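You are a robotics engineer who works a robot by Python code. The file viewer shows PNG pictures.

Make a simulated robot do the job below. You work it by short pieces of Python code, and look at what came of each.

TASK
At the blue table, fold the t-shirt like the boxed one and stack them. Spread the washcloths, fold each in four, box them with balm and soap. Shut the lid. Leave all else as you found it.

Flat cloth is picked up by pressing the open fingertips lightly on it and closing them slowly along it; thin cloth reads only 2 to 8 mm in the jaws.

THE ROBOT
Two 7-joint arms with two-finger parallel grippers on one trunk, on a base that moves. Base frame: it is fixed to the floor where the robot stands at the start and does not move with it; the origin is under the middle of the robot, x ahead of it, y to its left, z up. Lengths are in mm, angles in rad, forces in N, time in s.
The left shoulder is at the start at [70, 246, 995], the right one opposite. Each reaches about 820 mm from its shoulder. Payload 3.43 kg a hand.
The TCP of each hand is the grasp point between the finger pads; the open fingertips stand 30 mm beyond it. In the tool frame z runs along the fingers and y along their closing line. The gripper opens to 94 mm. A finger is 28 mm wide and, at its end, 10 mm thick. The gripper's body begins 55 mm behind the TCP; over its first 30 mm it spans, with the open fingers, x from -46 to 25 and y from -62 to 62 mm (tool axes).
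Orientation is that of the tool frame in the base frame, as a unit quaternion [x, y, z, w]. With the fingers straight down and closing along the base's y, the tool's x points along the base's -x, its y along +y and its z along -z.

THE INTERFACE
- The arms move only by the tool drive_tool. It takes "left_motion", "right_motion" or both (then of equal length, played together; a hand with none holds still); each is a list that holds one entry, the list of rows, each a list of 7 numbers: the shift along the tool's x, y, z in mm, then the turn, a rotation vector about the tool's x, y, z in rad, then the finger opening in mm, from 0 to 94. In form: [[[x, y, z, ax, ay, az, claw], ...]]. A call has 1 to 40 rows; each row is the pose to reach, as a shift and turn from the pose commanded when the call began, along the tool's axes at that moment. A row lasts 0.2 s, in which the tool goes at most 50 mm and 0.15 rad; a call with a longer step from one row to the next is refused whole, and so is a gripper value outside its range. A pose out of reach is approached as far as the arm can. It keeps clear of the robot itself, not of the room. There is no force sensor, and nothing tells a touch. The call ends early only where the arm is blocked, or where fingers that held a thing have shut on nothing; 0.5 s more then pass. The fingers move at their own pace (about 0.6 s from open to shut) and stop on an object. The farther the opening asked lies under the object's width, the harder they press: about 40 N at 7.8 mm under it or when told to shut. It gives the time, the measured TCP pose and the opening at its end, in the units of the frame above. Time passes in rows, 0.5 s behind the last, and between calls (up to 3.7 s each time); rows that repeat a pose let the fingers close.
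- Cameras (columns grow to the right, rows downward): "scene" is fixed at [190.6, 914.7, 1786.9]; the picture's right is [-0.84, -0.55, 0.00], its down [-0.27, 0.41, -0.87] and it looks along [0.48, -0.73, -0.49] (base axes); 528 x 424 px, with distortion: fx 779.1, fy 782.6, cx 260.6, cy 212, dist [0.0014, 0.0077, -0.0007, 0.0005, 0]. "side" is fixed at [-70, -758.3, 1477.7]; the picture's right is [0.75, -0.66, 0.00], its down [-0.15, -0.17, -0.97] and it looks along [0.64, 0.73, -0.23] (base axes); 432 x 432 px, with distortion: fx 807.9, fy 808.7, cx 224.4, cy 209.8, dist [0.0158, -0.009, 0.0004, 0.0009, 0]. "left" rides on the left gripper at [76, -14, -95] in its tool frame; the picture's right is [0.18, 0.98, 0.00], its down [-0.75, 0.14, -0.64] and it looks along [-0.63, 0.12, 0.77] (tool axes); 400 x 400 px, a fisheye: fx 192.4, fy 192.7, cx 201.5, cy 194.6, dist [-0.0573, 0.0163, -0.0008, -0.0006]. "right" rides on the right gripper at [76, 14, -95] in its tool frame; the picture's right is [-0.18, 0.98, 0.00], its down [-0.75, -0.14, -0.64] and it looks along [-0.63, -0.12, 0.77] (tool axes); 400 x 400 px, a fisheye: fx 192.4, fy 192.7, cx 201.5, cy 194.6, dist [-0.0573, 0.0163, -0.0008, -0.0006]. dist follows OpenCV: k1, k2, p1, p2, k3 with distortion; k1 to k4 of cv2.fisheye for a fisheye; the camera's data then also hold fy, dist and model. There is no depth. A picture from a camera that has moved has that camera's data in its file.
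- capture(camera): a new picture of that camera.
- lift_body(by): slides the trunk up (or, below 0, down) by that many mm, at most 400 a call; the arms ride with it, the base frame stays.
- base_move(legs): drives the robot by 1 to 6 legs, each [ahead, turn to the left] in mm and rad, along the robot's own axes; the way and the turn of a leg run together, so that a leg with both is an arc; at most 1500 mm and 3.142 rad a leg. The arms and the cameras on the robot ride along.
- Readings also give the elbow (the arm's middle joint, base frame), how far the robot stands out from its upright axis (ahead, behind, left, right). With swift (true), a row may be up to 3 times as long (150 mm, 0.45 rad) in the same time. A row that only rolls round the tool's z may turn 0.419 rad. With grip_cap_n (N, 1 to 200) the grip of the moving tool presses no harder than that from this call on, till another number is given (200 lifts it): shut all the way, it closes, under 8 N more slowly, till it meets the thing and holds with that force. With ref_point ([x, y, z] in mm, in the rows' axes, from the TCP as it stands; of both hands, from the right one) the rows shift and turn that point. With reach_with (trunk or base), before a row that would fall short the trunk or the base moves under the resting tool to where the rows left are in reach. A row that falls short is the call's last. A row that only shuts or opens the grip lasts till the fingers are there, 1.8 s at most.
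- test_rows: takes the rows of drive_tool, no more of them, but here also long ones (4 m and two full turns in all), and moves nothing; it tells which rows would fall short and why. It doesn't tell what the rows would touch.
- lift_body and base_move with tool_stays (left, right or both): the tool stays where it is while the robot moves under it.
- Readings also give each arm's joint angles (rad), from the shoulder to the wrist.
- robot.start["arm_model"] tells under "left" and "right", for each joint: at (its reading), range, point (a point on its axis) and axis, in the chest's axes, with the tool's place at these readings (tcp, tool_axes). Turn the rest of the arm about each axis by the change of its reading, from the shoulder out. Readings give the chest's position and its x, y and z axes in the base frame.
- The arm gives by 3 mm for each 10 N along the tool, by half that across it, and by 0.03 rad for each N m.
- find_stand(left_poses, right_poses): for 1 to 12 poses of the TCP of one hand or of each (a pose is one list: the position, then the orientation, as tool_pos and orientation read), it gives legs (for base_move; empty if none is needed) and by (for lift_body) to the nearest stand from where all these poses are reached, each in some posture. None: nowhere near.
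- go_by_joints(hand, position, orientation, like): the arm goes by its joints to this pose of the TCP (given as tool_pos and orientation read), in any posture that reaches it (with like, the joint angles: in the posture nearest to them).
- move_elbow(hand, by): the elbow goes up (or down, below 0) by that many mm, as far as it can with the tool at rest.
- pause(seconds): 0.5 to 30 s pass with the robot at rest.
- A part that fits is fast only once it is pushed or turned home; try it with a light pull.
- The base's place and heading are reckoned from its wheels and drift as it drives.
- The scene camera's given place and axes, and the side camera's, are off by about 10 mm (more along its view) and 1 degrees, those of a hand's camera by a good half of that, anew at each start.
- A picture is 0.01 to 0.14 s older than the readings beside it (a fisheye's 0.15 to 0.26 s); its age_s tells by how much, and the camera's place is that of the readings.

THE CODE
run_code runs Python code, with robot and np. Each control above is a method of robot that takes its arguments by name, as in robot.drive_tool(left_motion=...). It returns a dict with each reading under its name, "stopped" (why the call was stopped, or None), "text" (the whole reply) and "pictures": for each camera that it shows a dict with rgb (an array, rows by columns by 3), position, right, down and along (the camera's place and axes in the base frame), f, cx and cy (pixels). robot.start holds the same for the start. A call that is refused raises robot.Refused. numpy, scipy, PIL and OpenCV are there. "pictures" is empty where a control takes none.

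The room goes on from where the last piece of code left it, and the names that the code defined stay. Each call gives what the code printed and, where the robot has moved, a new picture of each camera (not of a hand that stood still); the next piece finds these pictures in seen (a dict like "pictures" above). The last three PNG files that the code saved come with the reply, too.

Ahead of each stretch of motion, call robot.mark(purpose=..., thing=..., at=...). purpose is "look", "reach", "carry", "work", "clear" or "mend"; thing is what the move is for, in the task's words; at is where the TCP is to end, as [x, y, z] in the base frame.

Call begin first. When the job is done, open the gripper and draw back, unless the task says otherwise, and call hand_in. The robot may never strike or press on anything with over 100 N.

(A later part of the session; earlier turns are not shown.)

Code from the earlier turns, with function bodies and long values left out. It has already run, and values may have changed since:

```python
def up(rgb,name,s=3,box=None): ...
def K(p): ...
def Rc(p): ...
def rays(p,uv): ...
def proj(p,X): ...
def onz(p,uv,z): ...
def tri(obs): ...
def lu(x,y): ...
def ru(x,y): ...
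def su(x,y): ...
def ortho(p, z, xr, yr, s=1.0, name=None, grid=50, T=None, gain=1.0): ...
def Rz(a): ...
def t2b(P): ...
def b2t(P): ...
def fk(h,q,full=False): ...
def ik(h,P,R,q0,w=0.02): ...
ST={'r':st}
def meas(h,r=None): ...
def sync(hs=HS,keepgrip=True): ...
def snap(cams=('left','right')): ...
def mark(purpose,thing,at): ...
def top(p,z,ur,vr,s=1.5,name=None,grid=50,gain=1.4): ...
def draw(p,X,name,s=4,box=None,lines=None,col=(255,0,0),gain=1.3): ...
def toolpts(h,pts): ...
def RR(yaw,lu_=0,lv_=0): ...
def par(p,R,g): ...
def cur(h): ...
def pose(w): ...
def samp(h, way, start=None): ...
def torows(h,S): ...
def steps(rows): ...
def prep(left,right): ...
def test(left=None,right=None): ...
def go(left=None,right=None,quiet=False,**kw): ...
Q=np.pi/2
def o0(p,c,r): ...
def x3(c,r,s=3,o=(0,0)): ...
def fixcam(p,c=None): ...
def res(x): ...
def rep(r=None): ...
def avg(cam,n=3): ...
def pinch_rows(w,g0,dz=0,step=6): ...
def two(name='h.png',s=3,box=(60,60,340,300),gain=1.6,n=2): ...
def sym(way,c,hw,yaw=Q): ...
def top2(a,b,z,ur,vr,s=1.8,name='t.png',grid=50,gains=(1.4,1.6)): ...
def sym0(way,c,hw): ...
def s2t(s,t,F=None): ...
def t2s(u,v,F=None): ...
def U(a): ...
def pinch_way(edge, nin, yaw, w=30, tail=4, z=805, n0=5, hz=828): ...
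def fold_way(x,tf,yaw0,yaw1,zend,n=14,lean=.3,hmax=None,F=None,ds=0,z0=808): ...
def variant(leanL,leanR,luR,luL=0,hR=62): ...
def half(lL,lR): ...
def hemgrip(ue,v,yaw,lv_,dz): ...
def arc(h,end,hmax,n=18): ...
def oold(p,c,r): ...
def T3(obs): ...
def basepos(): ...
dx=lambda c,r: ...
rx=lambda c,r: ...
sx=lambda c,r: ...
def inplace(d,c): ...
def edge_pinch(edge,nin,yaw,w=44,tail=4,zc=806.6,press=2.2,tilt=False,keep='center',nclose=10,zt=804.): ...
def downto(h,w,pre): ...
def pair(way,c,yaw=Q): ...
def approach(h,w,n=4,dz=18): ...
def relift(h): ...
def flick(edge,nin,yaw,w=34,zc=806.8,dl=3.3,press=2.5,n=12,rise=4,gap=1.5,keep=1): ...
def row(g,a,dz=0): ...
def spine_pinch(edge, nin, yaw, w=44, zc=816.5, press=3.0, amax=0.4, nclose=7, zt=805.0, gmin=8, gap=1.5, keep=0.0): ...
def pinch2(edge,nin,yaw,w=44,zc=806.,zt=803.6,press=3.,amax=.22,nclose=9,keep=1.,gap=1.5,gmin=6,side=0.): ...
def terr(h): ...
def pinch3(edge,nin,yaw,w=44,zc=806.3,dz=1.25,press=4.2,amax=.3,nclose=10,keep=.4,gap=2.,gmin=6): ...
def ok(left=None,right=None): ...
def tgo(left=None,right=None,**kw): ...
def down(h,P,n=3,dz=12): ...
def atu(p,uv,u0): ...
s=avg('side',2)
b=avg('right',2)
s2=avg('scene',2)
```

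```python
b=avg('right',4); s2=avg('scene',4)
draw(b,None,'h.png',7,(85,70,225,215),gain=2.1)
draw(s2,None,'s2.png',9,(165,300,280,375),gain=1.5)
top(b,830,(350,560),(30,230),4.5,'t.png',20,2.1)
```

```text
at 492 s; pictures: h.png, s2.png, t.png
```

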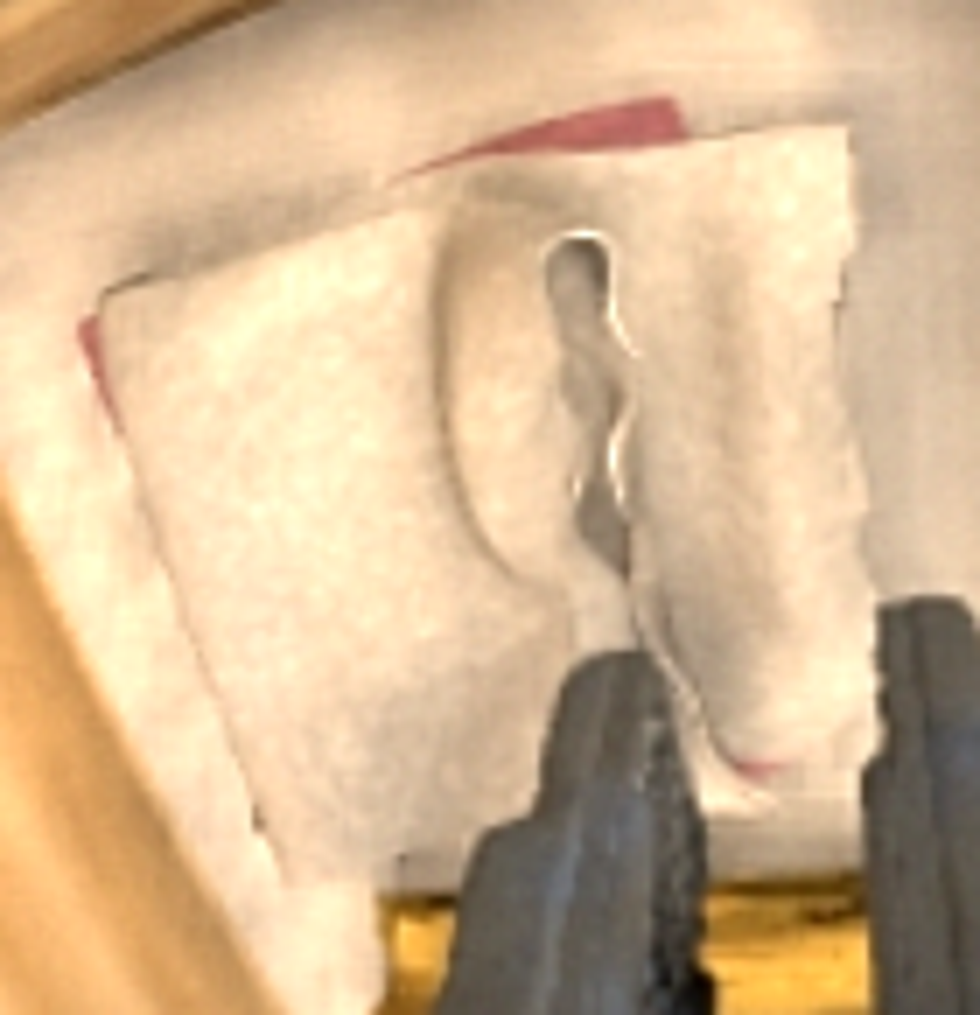

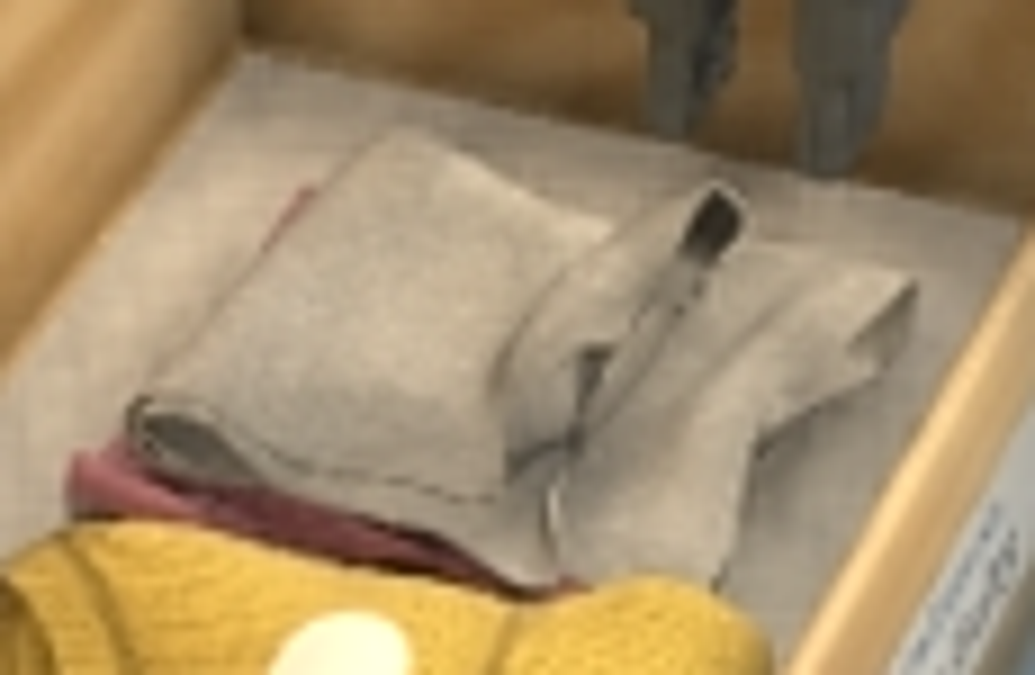

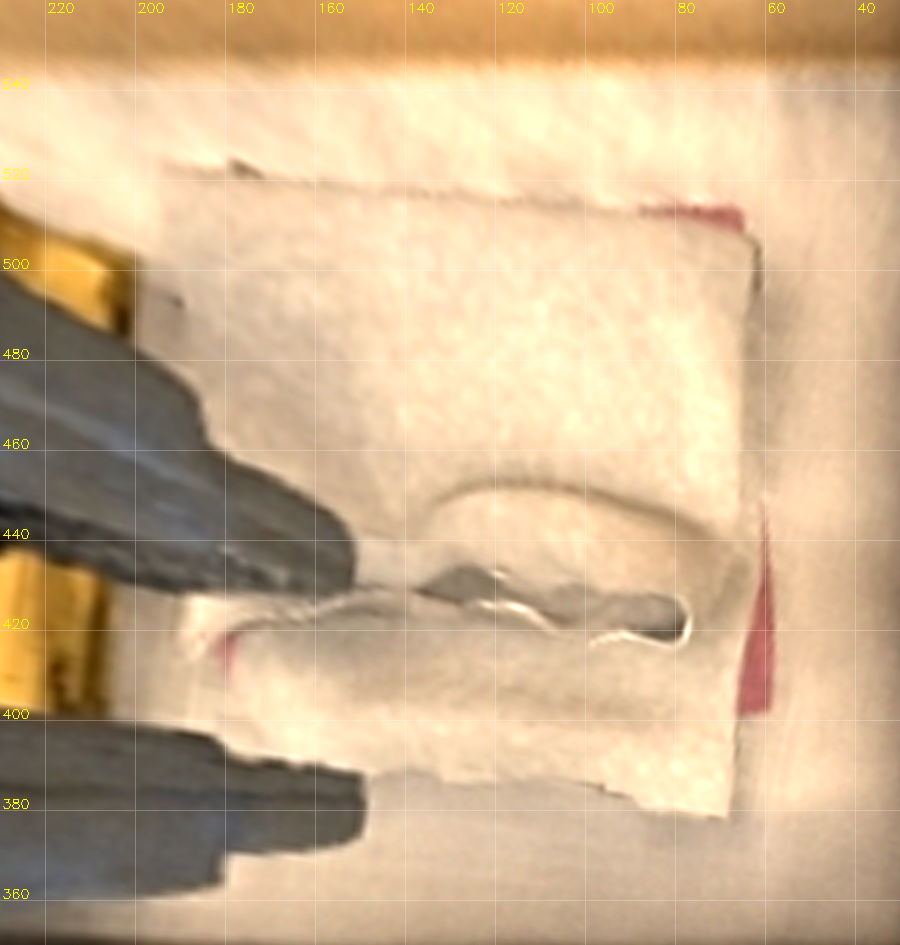

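```python
R=lambda x,y:(x/7+85-.43,y/7+70-.43); S=lambda x,y:(x/9+165-.44,y/9+300-.44)
print('crease top',T3([(b,R(580,236)),(s2,S(720,185))]))
print('lower corner',T3([(b,R(848,128)),(s2,S(915,280))]))
print('l1 edge',T3([(b,R(578,495)),(s2,S(585,350))]))
print('l2 edge',T3([(b,R(615,460)),(s2,S(640,335))]))
print('l2 corner',T3([(b,R(775,800)),(s2,S(565,580))]))
print('spine corner',T3([(b,R(102,300)),(s2,S(400,130))]))
for z in (825,835,845,855):
    print(z,[b2t(onz(s2,np.array(S(*q)),z)[0]).round() for q in [(503,495),(570,440),(150,400),(720,590)]])
sd=avg('side',3); draw(sd,None,'s.png',8,(330,370,432,432),gain=1.6)
```

```text
crease top (array([415.5,  74. , 850.2]), [0.5, 0.5])
lower corner (array([375.6,  68. , 831.7]), [2.7, 2.7])
l1 edge (array([430.3, 118.7, 834.6]), [0.7, 0.7])
l2 edge (array([420.9, 112.6, 837.3]), [1.7, 1.7])
l2 corner (array([409.7, 185. , 831.5]), [3.4, 3.4])
spine corner (array([499.6,  62.2, 836.2]), [1.8, 1.8])
825 [array([432., 158., 825.]), array([426., 137., 825.]), array([515., 157., 825.]), array([378., 170., 825.])]
835 [array([427., 169., 835.]), array([421., 148., 835.]), array([509., 168., 835.]), array([373., 181., 835.])]
845 [array([422., 180., 845.]), array([416., 159., 845.]), array([503., 179., 845.]), array([369., 192., 845.])]
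855 [array([417., 191., 855.]), array([411., 170., 855.]), array([498., 190., 855.]), array([364., 203., 855.])]
at 492 s; pictures: s.png
```

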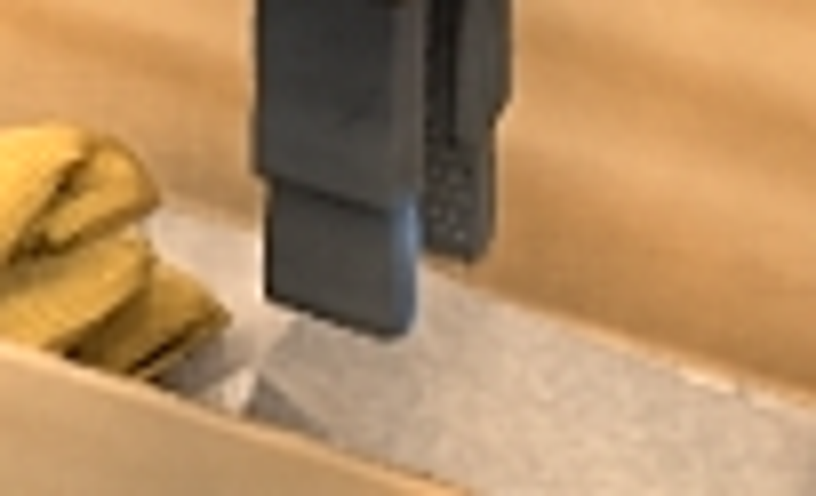

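```python
rows=[]
for k in range(0,10):
    f=min(k/7,1); g=32*(1-f); gg=max(g,4)
    rows.append([410+gg/2+3*f,108,834,Q,.12,0,g])
P=np.array(rows)
mark('mend','cream washcloth',P[0][:3])
D=samp('right',[(4,[424,110,862,Q,.12,0,32]),(3,P[0])])
okk=tgo(None,np.vstack([D,P]))
b=avg('right',3); s2=avg('scene',3)
draw(b,None,'h.png',5,(90,60,290,240),gain=2.2)
draw(s2,None,'s2.png',9,(165,300,280,375),gain=1.5)
```

```text
t 496.1 stopped None base [203.7, 203.0, 0.232] chest z 1195.2
  left tip [261.9 689.6 915.2] err [-0.1 -0.4  0.2] rerr 0.003 g 32.9 q [1.46, 0.87, 1.51, 1.96, -1.15, -1.76, 1.33]
  right tip [414.3 107.4 833.9] err [-0.6 -0.6 -0.1] rerr 0.006 g 1.8 q [1.31, 0.95, 1.53, 1.18, -1.26, -1.38, -0.92]
at 496 s; pictures: scene, right, side, h.png, s2.png
```

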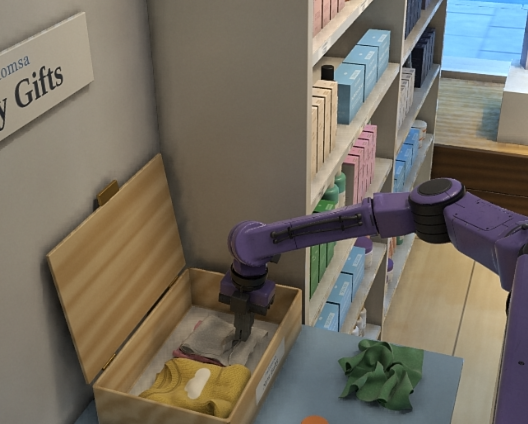

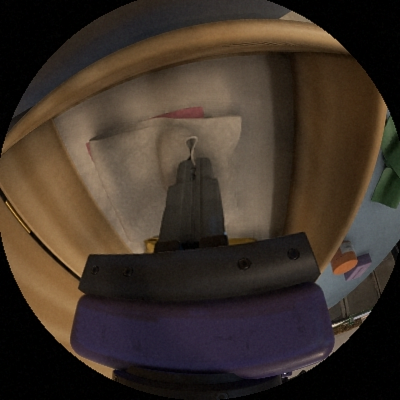

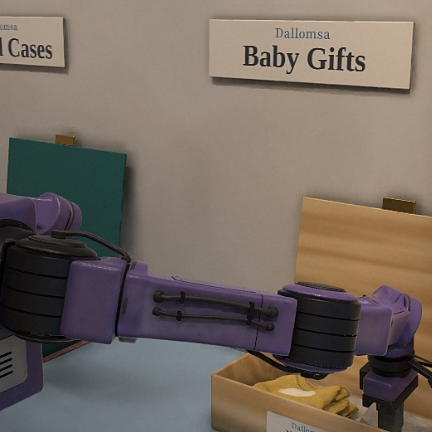

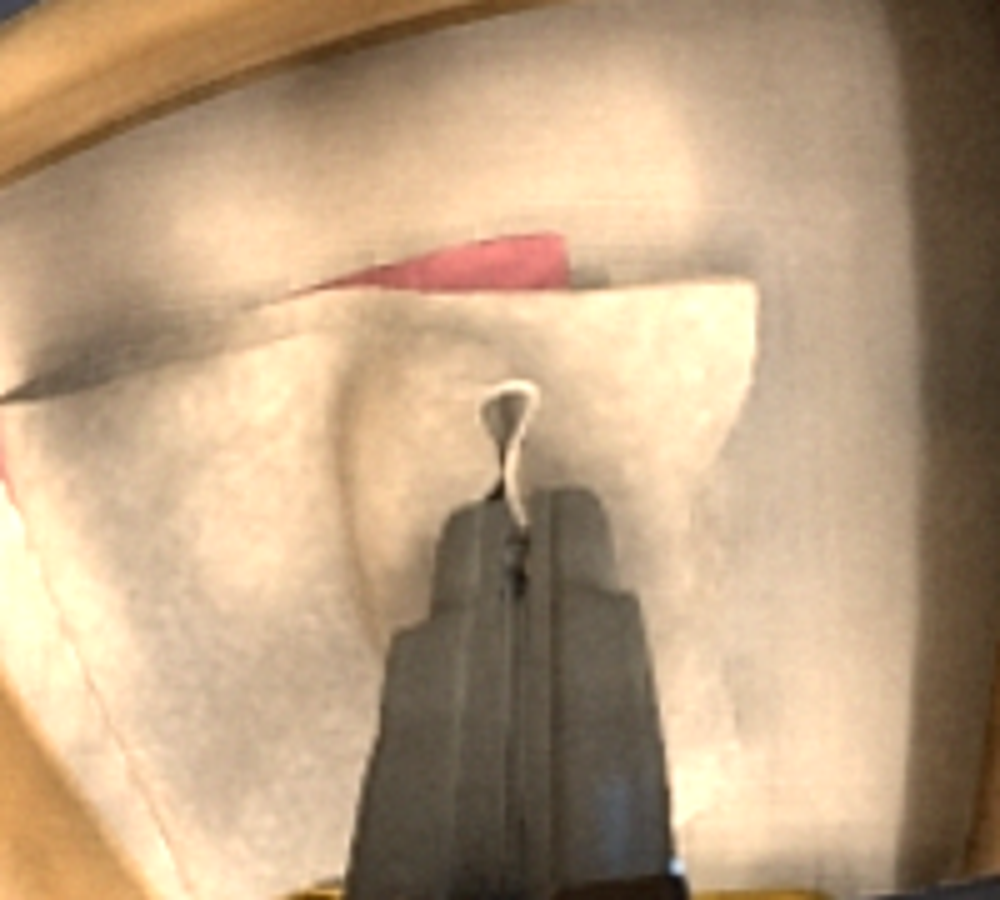

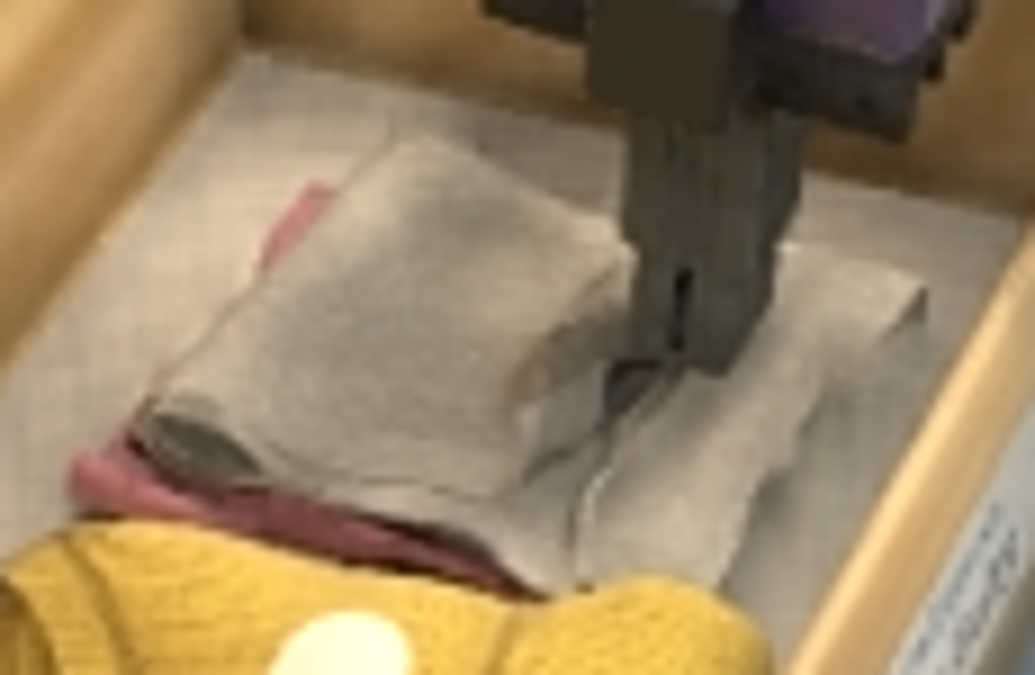

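```python
mark('mend','cream washcloth',(388,108,842))
okk=tgo(None,[(3,[408,108,850,Q,.12,0,0]),(3,[394,108,849,Q,.11,0,0]),(2,[388,108,843,Q,.1,0,0])])
b=avg('right',3); s2=avg('scene',3)
draw(b,None,'h.png',4.5,(70,60,290,250),gain=2.1)
draw(s2,None,'s2.png',9,(165,300,280,375),gain=1.5)
```

```text
t 498.1 stopped None base [203.7, 203.0, 0.232] chest z 1195.2
  left tip [262.  689.6 915.1] err [-0.  -0.4  0.1] rerr 0.003 g 32.9 q [1.46, 0.87, 1.51, 1.96, -1.15, -1.76, 1.33]
  right tip [387.4 107.8 842.7] err [-0.5 -0.2 -0.3] rerr 0.004 g 1.8 q [1.34, 1.04, 1.5, 1.33, -1.25, -1.4, -0.85]
at 498 s; pictures: scene, right, side, h.png, s2.png
```

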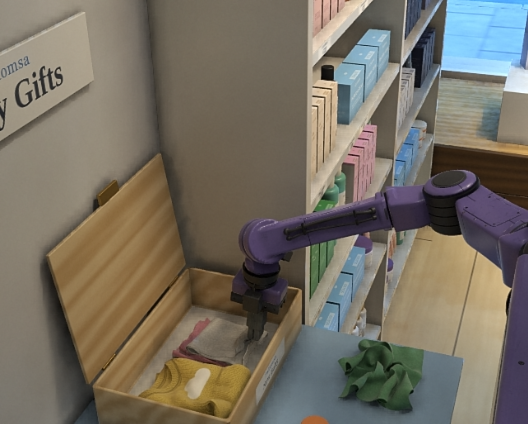

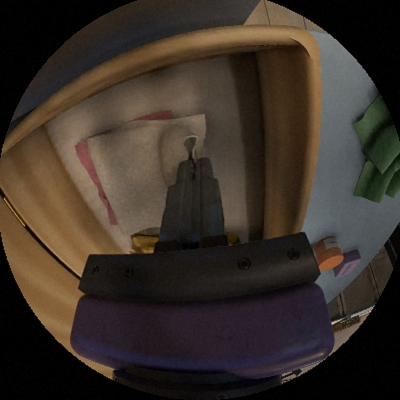

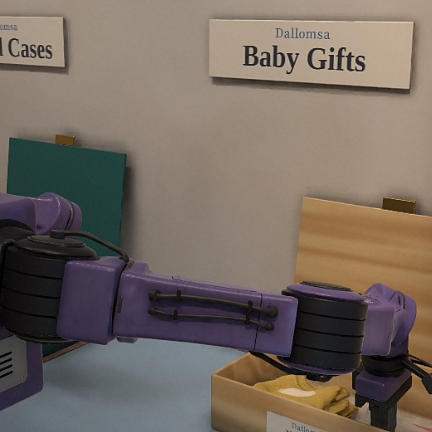

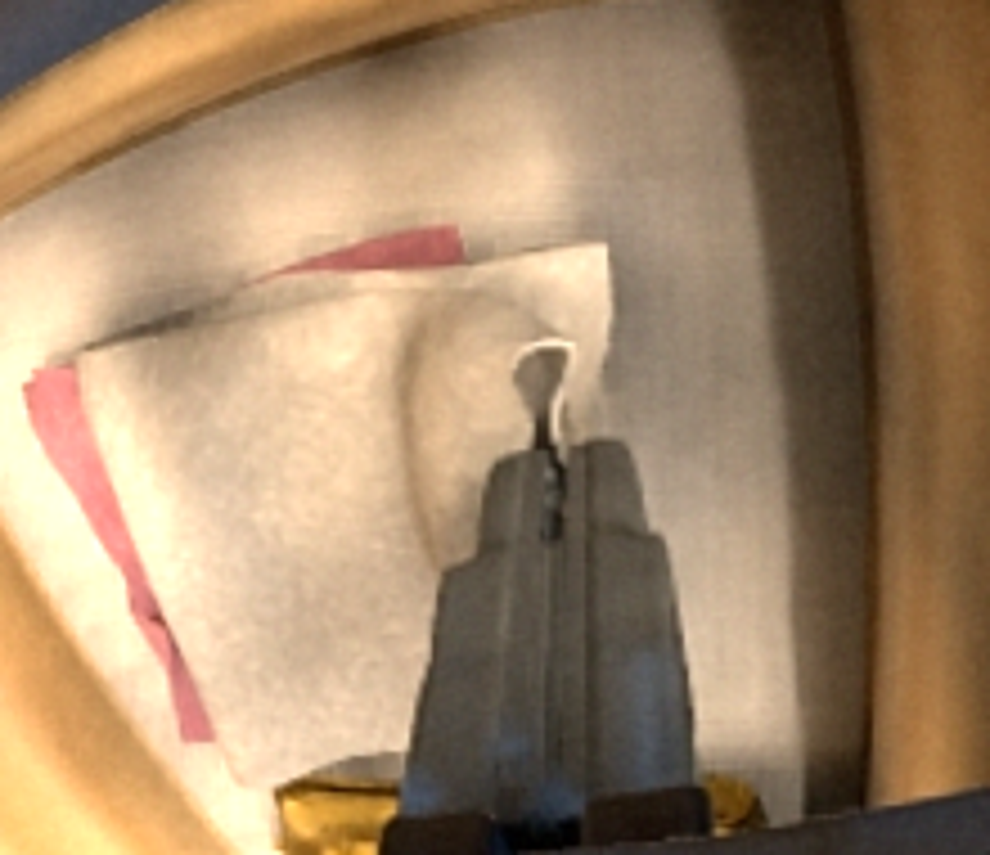

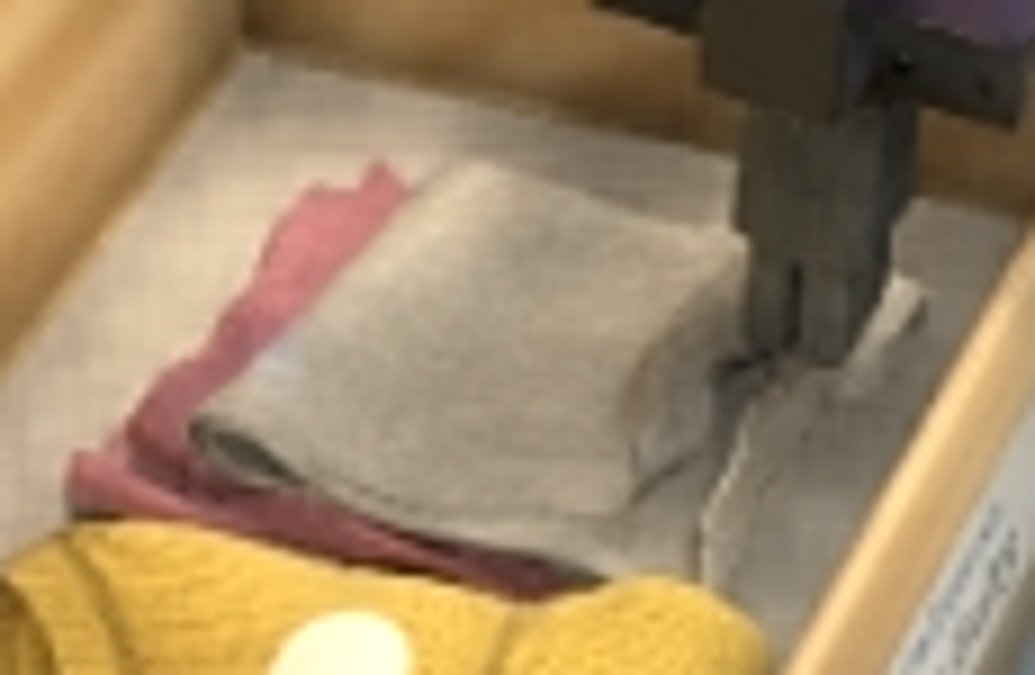

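```python
mark('clear','cream washcloth',(372,108,935))
okk=tgo(None,[(2,[387,108,838,Q,.09,0,13]),(1,[385,108,837,Q,.08,0,13]),(2,[373,108,837,Q,.06,0,13]),(4,[370,108,935,Q,.04,0,24])])
b=avg('right',3); s2=avg('scene',3)
draw(b,None,'h.png',2.6,None,gain=1.6)
draw(s2,None,'s2.png',9,(165,300,280,375),gain=1.5)
top(b,830,(330,560),(30,230),4,'t.png',20,1.9)
```

```text
t 500.6 stopped None base [203.7, 203.0, 0.232] chest z 1195.6
  left tip [262.1 689.6 915.1] err [ 0.1 -0.5  0.1] rerr 0.003 g 32.9 q [1.46, 0.87, 1.5, 1.96, -1.15, -1.76, 1.33]
  right tip [369.9 107.8 934.8] err [-0.1 -0.2 -0.2] rerr 0.002 g 24.8 q [1.52, 1.12, 1.52, 1.45, -1.07, -1.72, -0.7]
at 501 s; pictures: scene, right, side, h.png, s2.png, t.png
```

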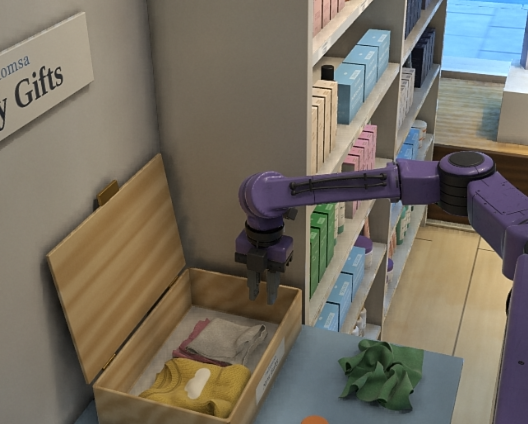

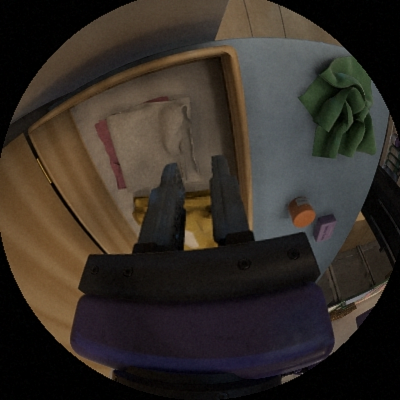

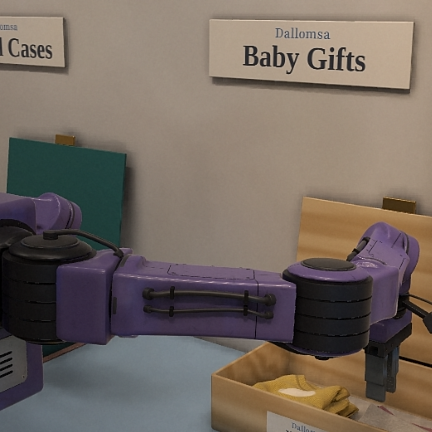

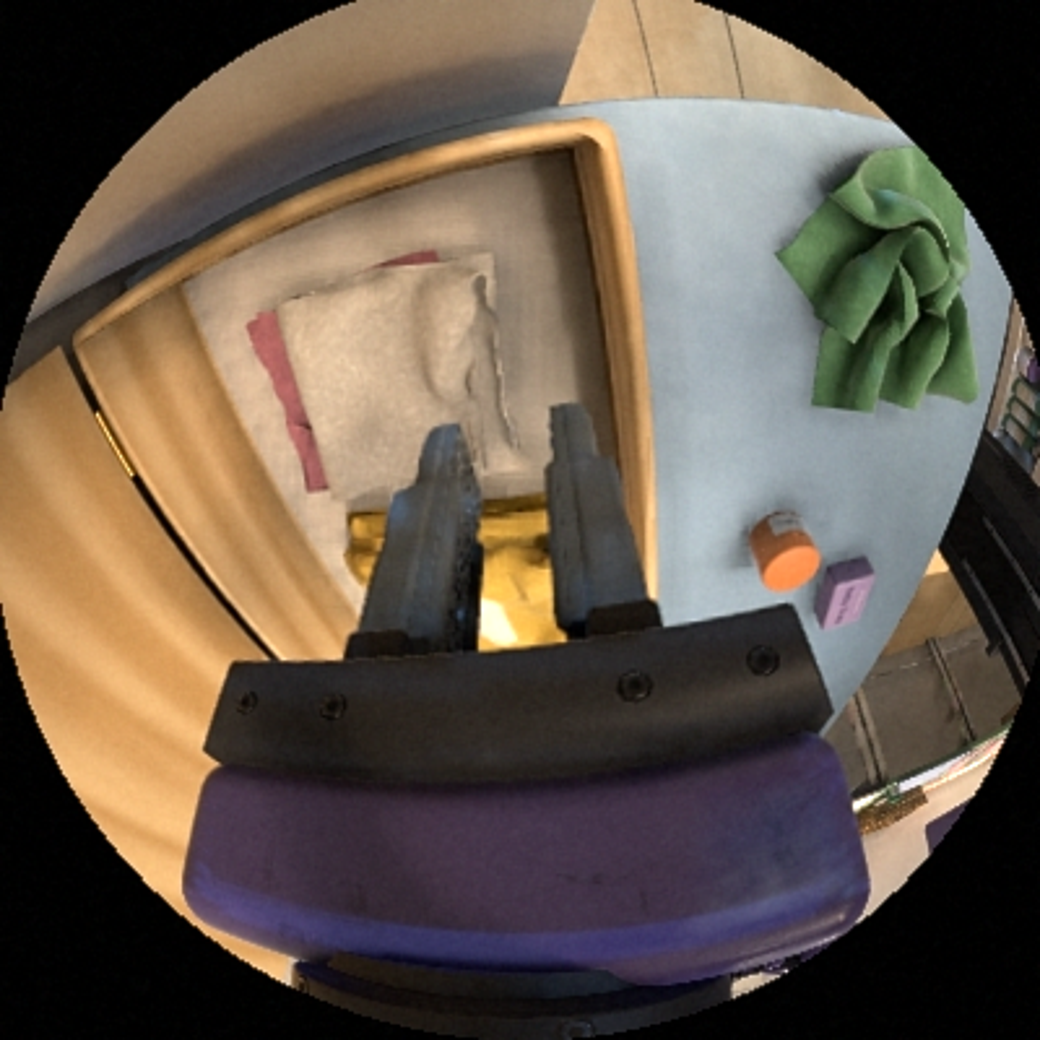

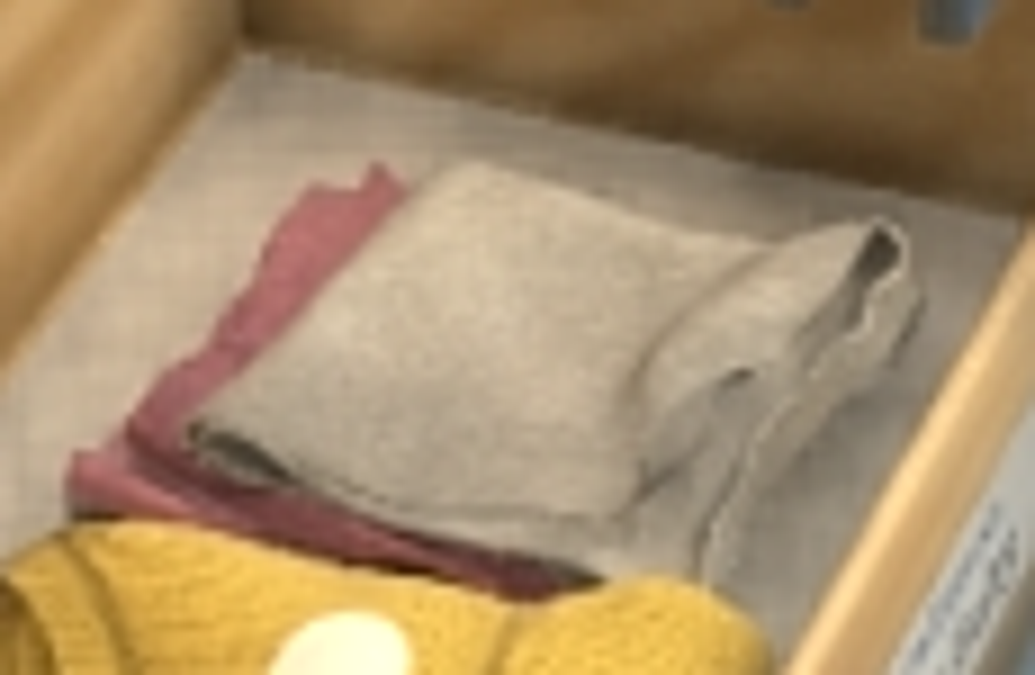

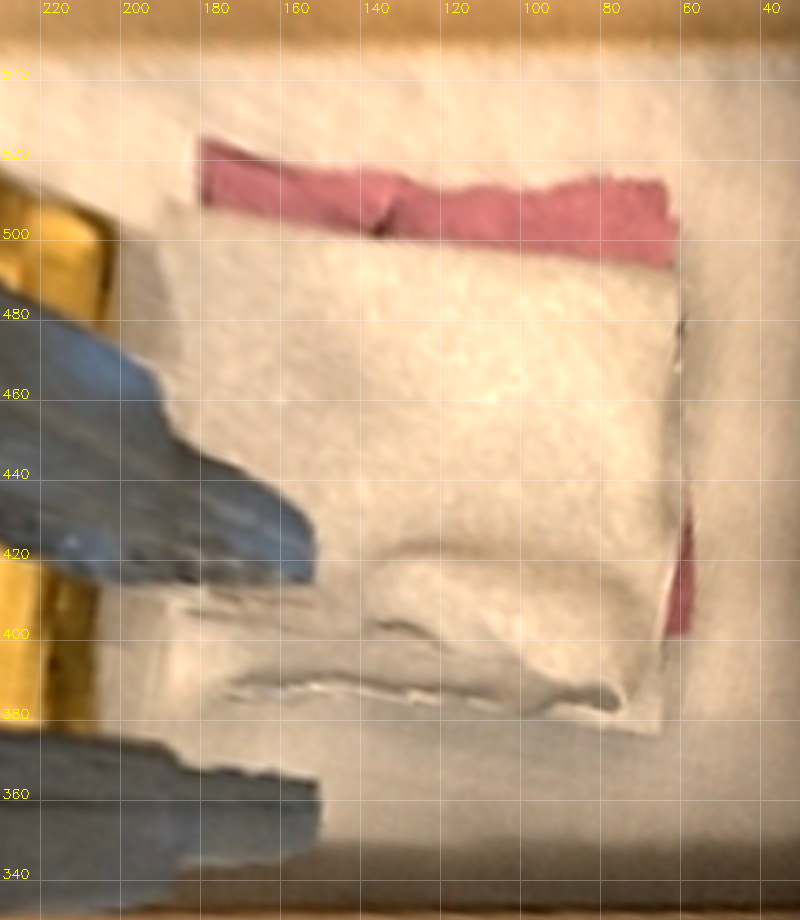

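```python
b=avg('right',4); s2=avg('scene',4)
draw(b,None,'h.png',8,(290,45,390,170),gain=2.2)
draw(s2,None,'s2.png',10,(330,330,435,420),gain=1.6)
top2(b,s2,808,(30,260),(-30,220),s=3.6,name='t.png',grid=20,gains=(2.,1.4))
Gb,Gs=b,s2
```

```text
at 501 s; pictures: h.png, s2.png, t.png
```

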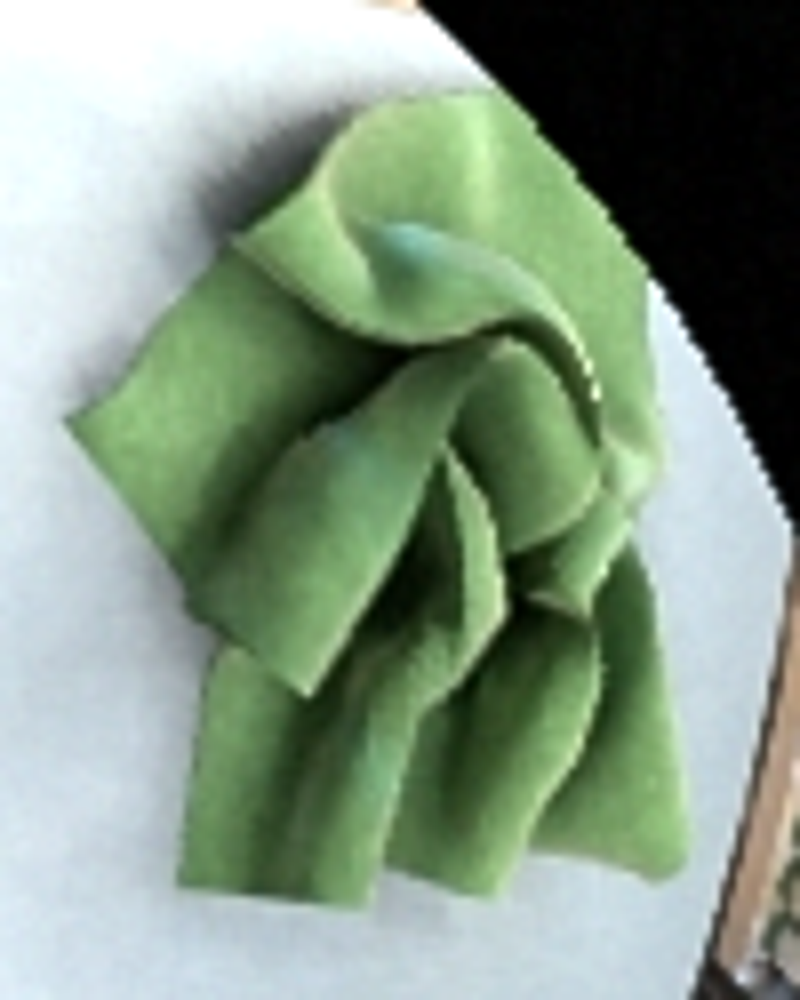

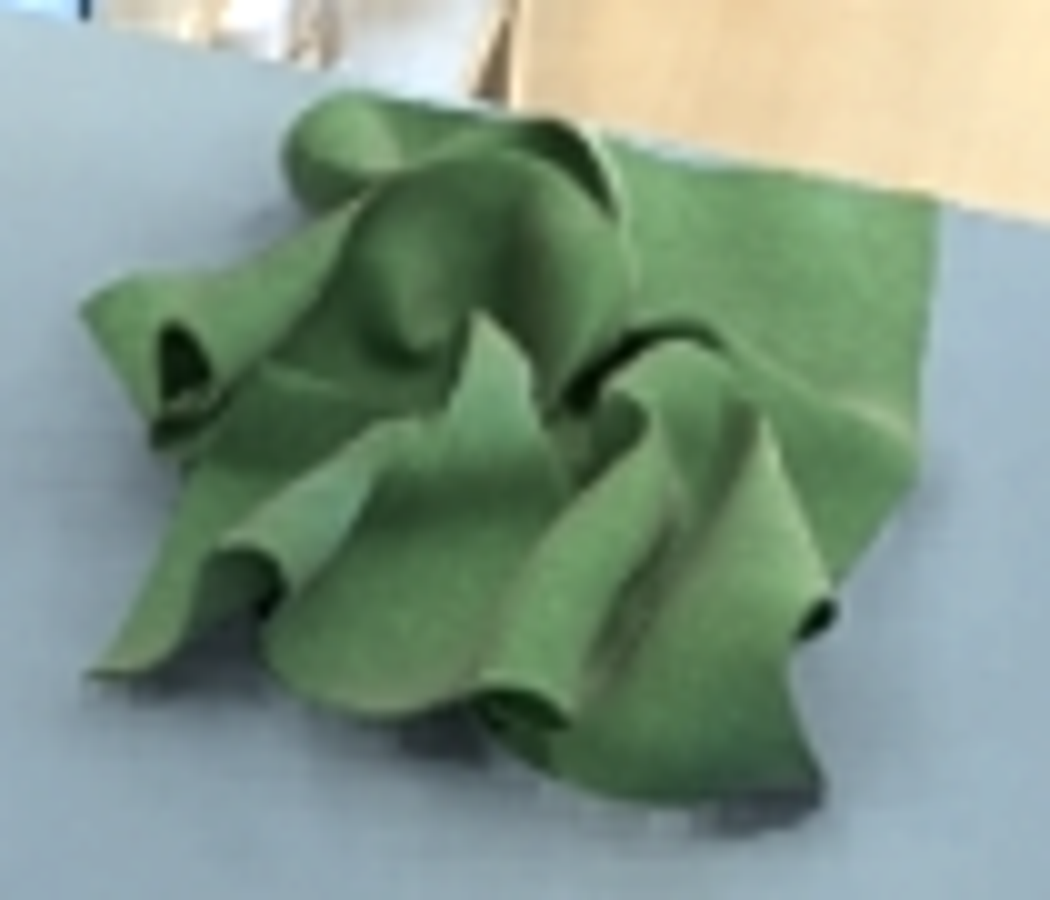

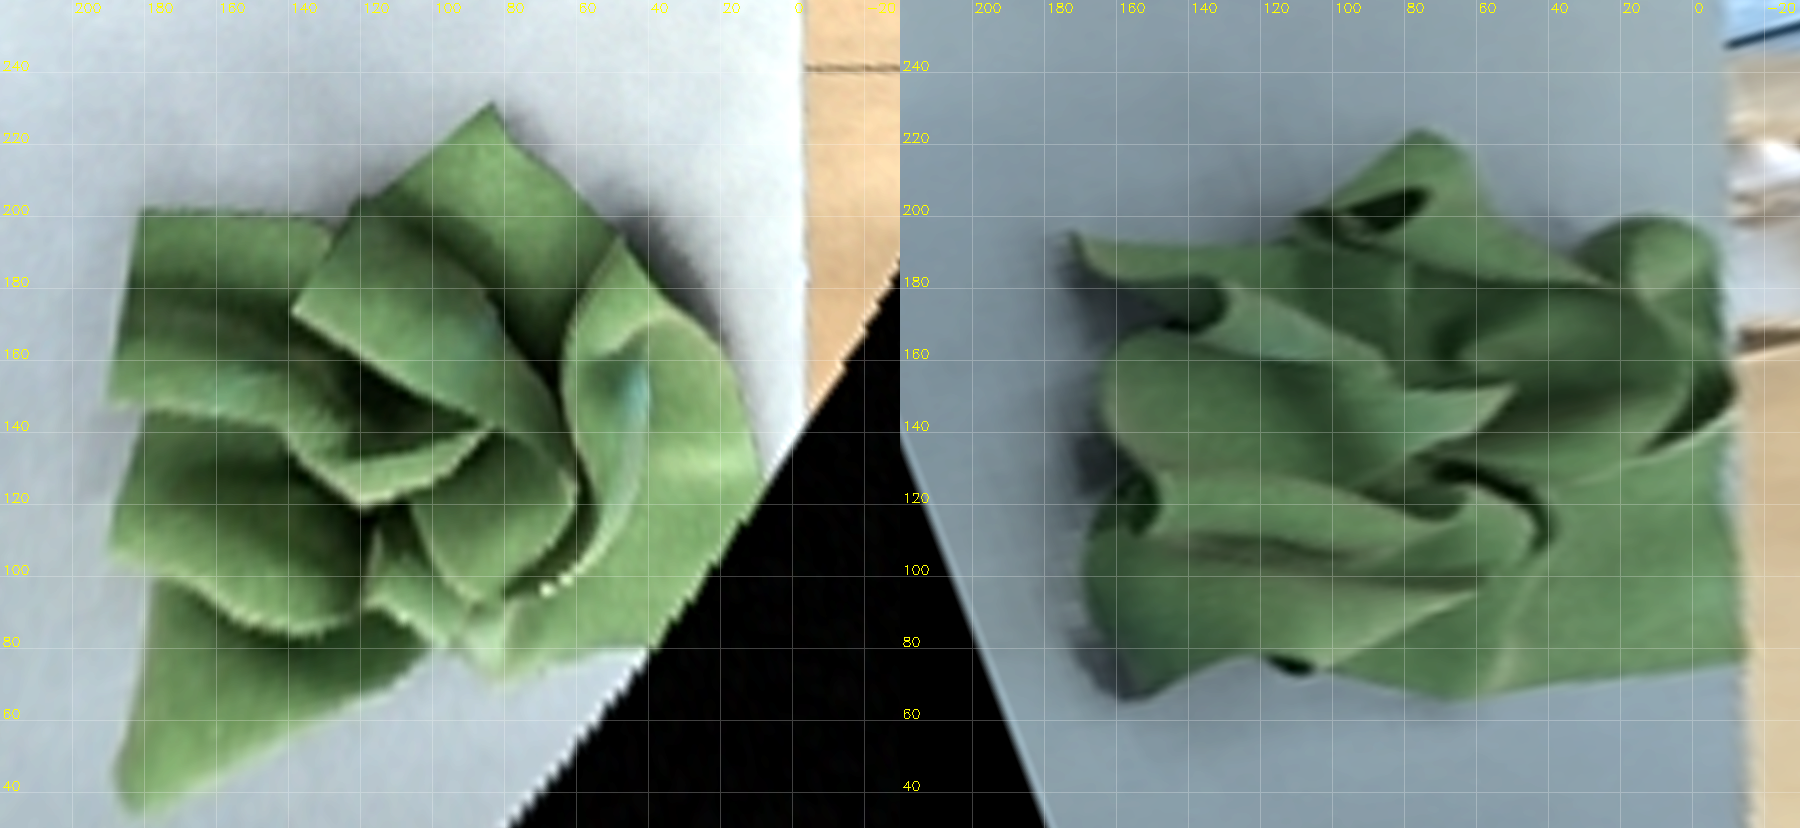

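```python
R=lambda x,y:(x/8+290-.44,y/8+45-.44); S=lambda x,y:(x/10+330-.45,y/10+330-.45)
print('A',T3([(b,R(180,886)),(s2,S(86,675))]))
print('D',T3([(b,R(66,420)),(s2,S(80,305))]))
print('B',T3([(b,R(688,868)),(s2,S(824,795))]), T3([(b,R(665,882)),(s2,S(824,795))]))
print('ridgeAB1',T3([(b,R(368,908)),(s2,S(280,570))]),'2',T3([(b,R(495,895)),(s2,S(565,715))]))
print('ridgeAD',T3([(b,R(305,695)),(s2,S(185,325))]))
print('C scene',b2t(onz(s2,np.array(S(938,205)),806)[0]))
print(ST['r']['text'][:1500])
```

```text
A (array([198.2, 178.1, 810.6]), [4.3, 4.3])
D (array([227.3,  81.2, 810.1]), [4.8, 4.8])
B (array([ 61. , 173. , 827.5]), [3.1, 3.1]) (array([ 63.4, 176.2, 826.7]), [0.6, 0.6])
ridgeAB1 (array([166.5, 169.8, 837.6]), [4.6, 4.6]) 2 (array([114.8, 176.7, 824.7]), [7.2, 7.2])
ridgeAD (array([196.7, 120.8, 845.9]), [3.6, 3.6])
C scene [ 76.4 -15.4 806. ]
clock: 500.6
left_tool_pos: [607.4, 470.4, 940.1]
left_orientation: [0.041, 0.999, 0.001, 0.0]
left_gripper_width: 32.9
left_joint angles: [1.461, 0.869, 1.504, 1.958, -1.152, -1.758, 1.326]
left_elbow: [369.0, 704.0, 1171.0]
right_tool_pos: [836.2, -75.0, 959.8]
right_orientation: [0.779, -0.626, 0.013, -0.015]
right_gripper_width: 24.8
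right_joint angles: [1.515, 1.124, 1.518, 1.45, -1.073, -1.716, -0.703]
right_elbow: [530.0, -227.0, 1186.0]
right joints allow a turn about the tool's z of: [3.84, -2.269]
trunk travel left (down, up): [-776.0, 64.0]
robot x, y, heading: [203.7, 203.0, 0.232]
stands out: [610.0, 270.0, 510.0, 560.0]
chest position: [202.0, 203.7, 1195.6]
chest axes: [[0.9733, 0.2294, -0.0004], [-0.2294, 0.9733, 0.0], [0.0004, 0.0001, 1.0]]
at 501 s; pictures: none, as the robot has not moved
```

```python
def tst(L=None,Rr=None):
    kw={}
    for h,W in (('left',L),('right',Rr)):
        if W is not None: kw[h+'_motion']=[torows(h,np.array(W,float))]
    try: print(robot.test_rows(**kw)['text'][:700])
    except robot.Refused as e: print('refused',e)
    print('--')
tst([[220,450,930,-1.,0,-.1,32],[120,260,900,-1.45,0,-.25,32],[68,160,850,-1.45,0,-.25,32],[68,160,815,-1.45,0,-.25,32]],[[300,100,935,Q,0,0,32],[150,30,900,Q,0,0,32],[90,20,850,Q,0,0,32],[90,20,806,Q,0,0,32]])
tst([[220,450,930,-1.,0,-.1,32],[200,260,900,-Q,0,-.25,32],[192,165,850,-Q,0,-.3,32],[192,165,808,-Q,0,-.3,32]],[[300,100,935,Q,0,0,32],[290,30,900,Q,0,0,32],[280,30,900,Q,0,0,32],[280,30,860,Q,0,0,32]])
```

```text
left hand would fall short: row 3, 4 (row 3: the arm would meet the robot's body; short by 103.0 mm and 0.0 rad; no clear posture reaches the last pose from here; with reach_with the robot looks for a place from which the rows are in reach)
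--
left hand would fall short: row 3, 4 (row 3: joint 2 at its end (1 is at the shoulder); short by 95.0 mm and 0.052 rad; no clear posture reaches the last pose from here; with reach_with the robot looks for a place from which the rows are in reach)
--
at 501 s; pictures: scene, side
```

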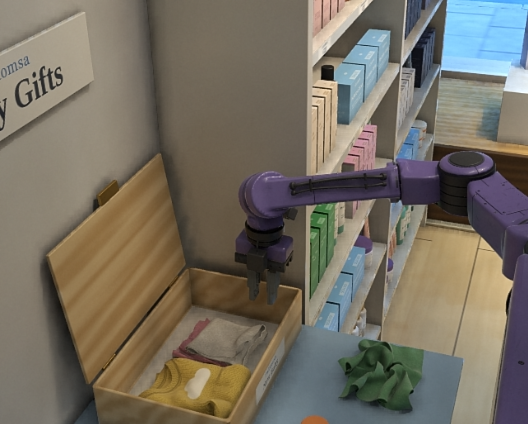

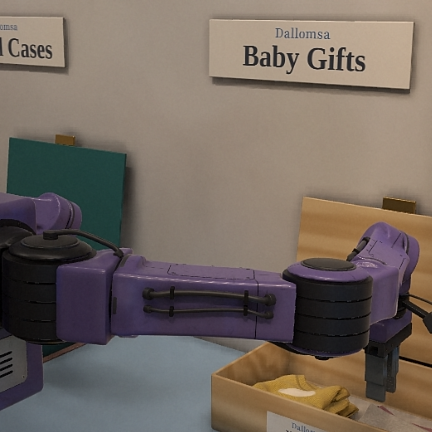

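```python
mark('reach','green washcloth',(93,17,804))
okk=tgo(None,[(3,[320,100,945,Q,.04,0,30]),(5,[170,45,915,Q+.04,.04,0,36]),(4,[94,19,850,Q+.08,.03,0,36])])
b=avg('right',4); s2=avg('scene',3)
draw(b,None,'h.png',2.6,None,gain=1.6)
top(b,806,(30,240),(-40,200),4,'t.png',20,1.7)
```

```text
t 503.5 stopped None base [203.7, 203.0, 0.232] chest z 1196.5
  left tip [261.9 689.6 915.2] err [-0.2 -0.4  0.2] rerr 0.004 g 32.9 q [1.46, 0.87, 1.51, 1.96, -1.15, -1.76, 1.33]
  right tip [ 93.5  17.9 850.7] err [-0.4 -1.1  0.7] rerr 0.003 g 34.8 q [1.43, 2.04, 1.25, 2.15, -1.4, -1.34, -1.11]
at 503 s; pictures: scene, right, side, h.png, t.png
```

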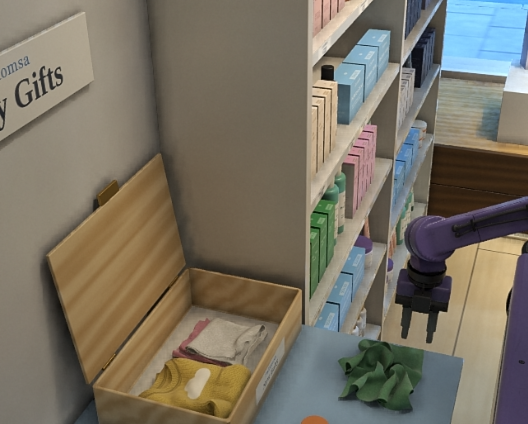

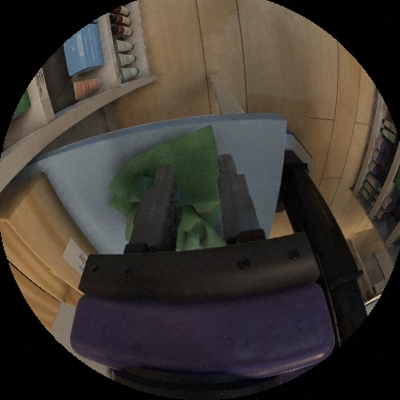

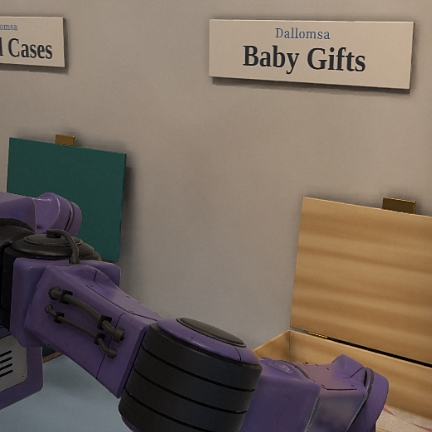

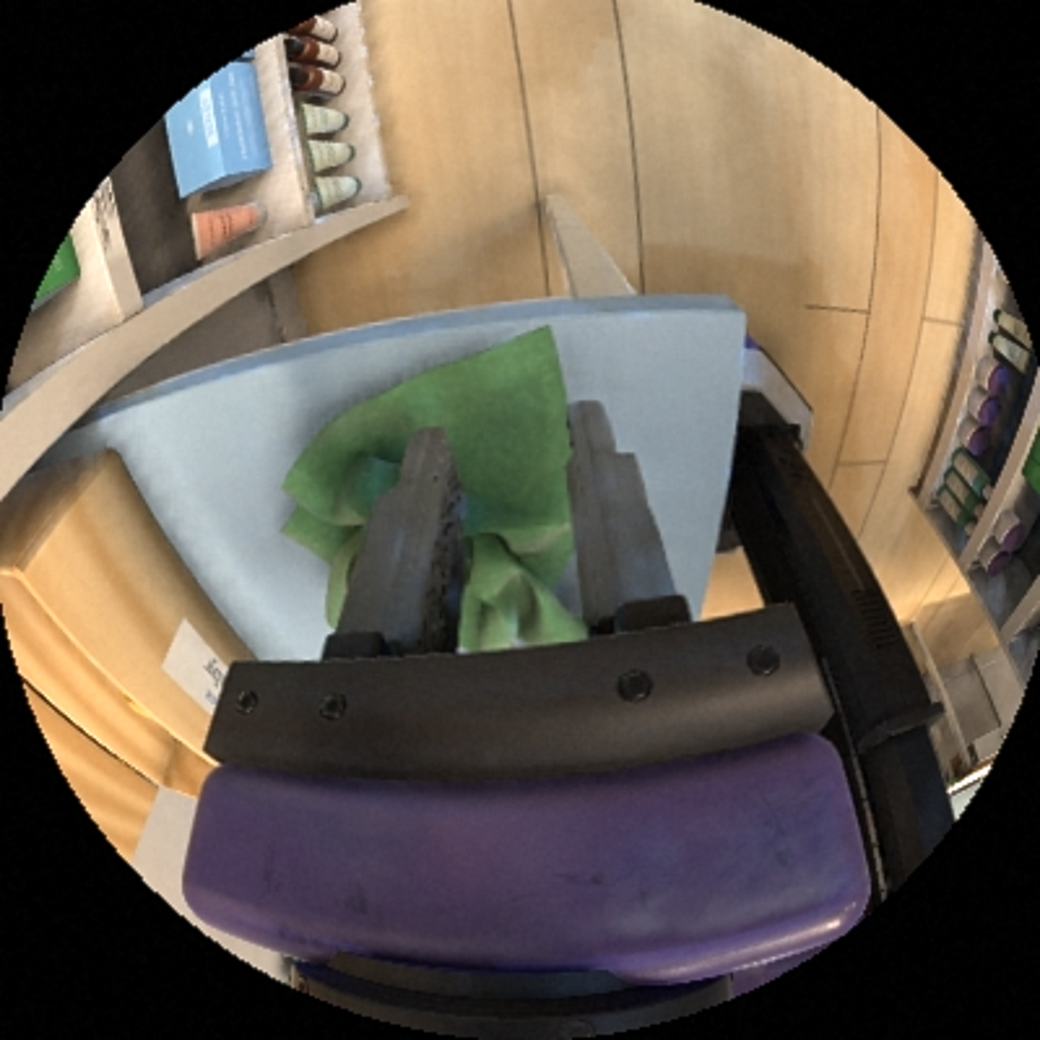

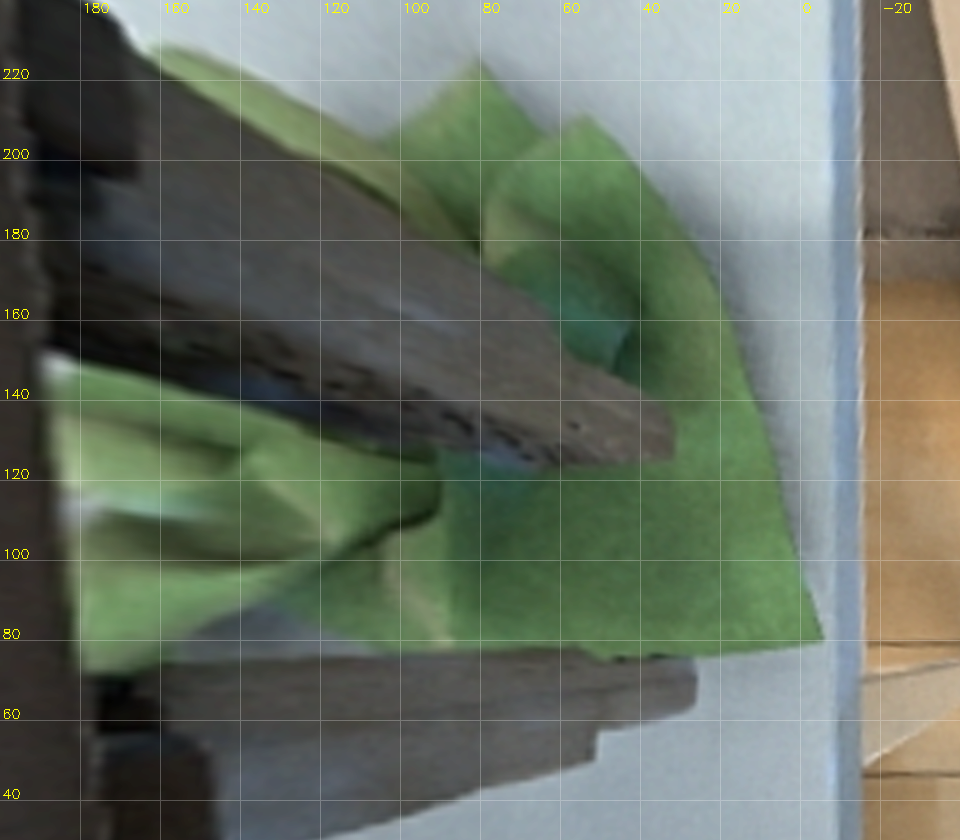

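```python
P=pinch3((77.5,15),(.99,.14),Q+.14,w=36,zc=806.3,dz=1.05,press=2.8,amax=.3,nclose=10,keep=.4)
D=down('right',P,n=3,dz=12)
mark('reach','green washcloth',P[0][:3])
e=P[-1].copy(); e[2]=835; e[4:6]=[.05,0]; e[0]+=6; e[1]+=4
okk=tgo(None,np.vstack([D,P,samp('right',[(4,e)],start=P[-1])]))
b=avg('right',2); draw(b,None,'h.png',4,(80,70,320,260),gain=1.8)
```

```text
t 513.5 stopped None base [203.7, 203.0, 0.232] chest z 1196.5
  left tip [261.9 689.6 915.3] err [-0.1 -0.4  0.3] rerr 0.004 g 32.9 q [1.46, 0.87, 1.51, 1.96, -1.15, -1.76, 1.33]
  right tip [105.1  21.5 836.3] err [-0.2 -0.5  1.3] rerr 0.005 g 2.4 q [1.44, 1.99, 1.21, 2.13, -1.45, -1.28, -1.16]
at 513 s; pictures: scene, right, side, h.png
```

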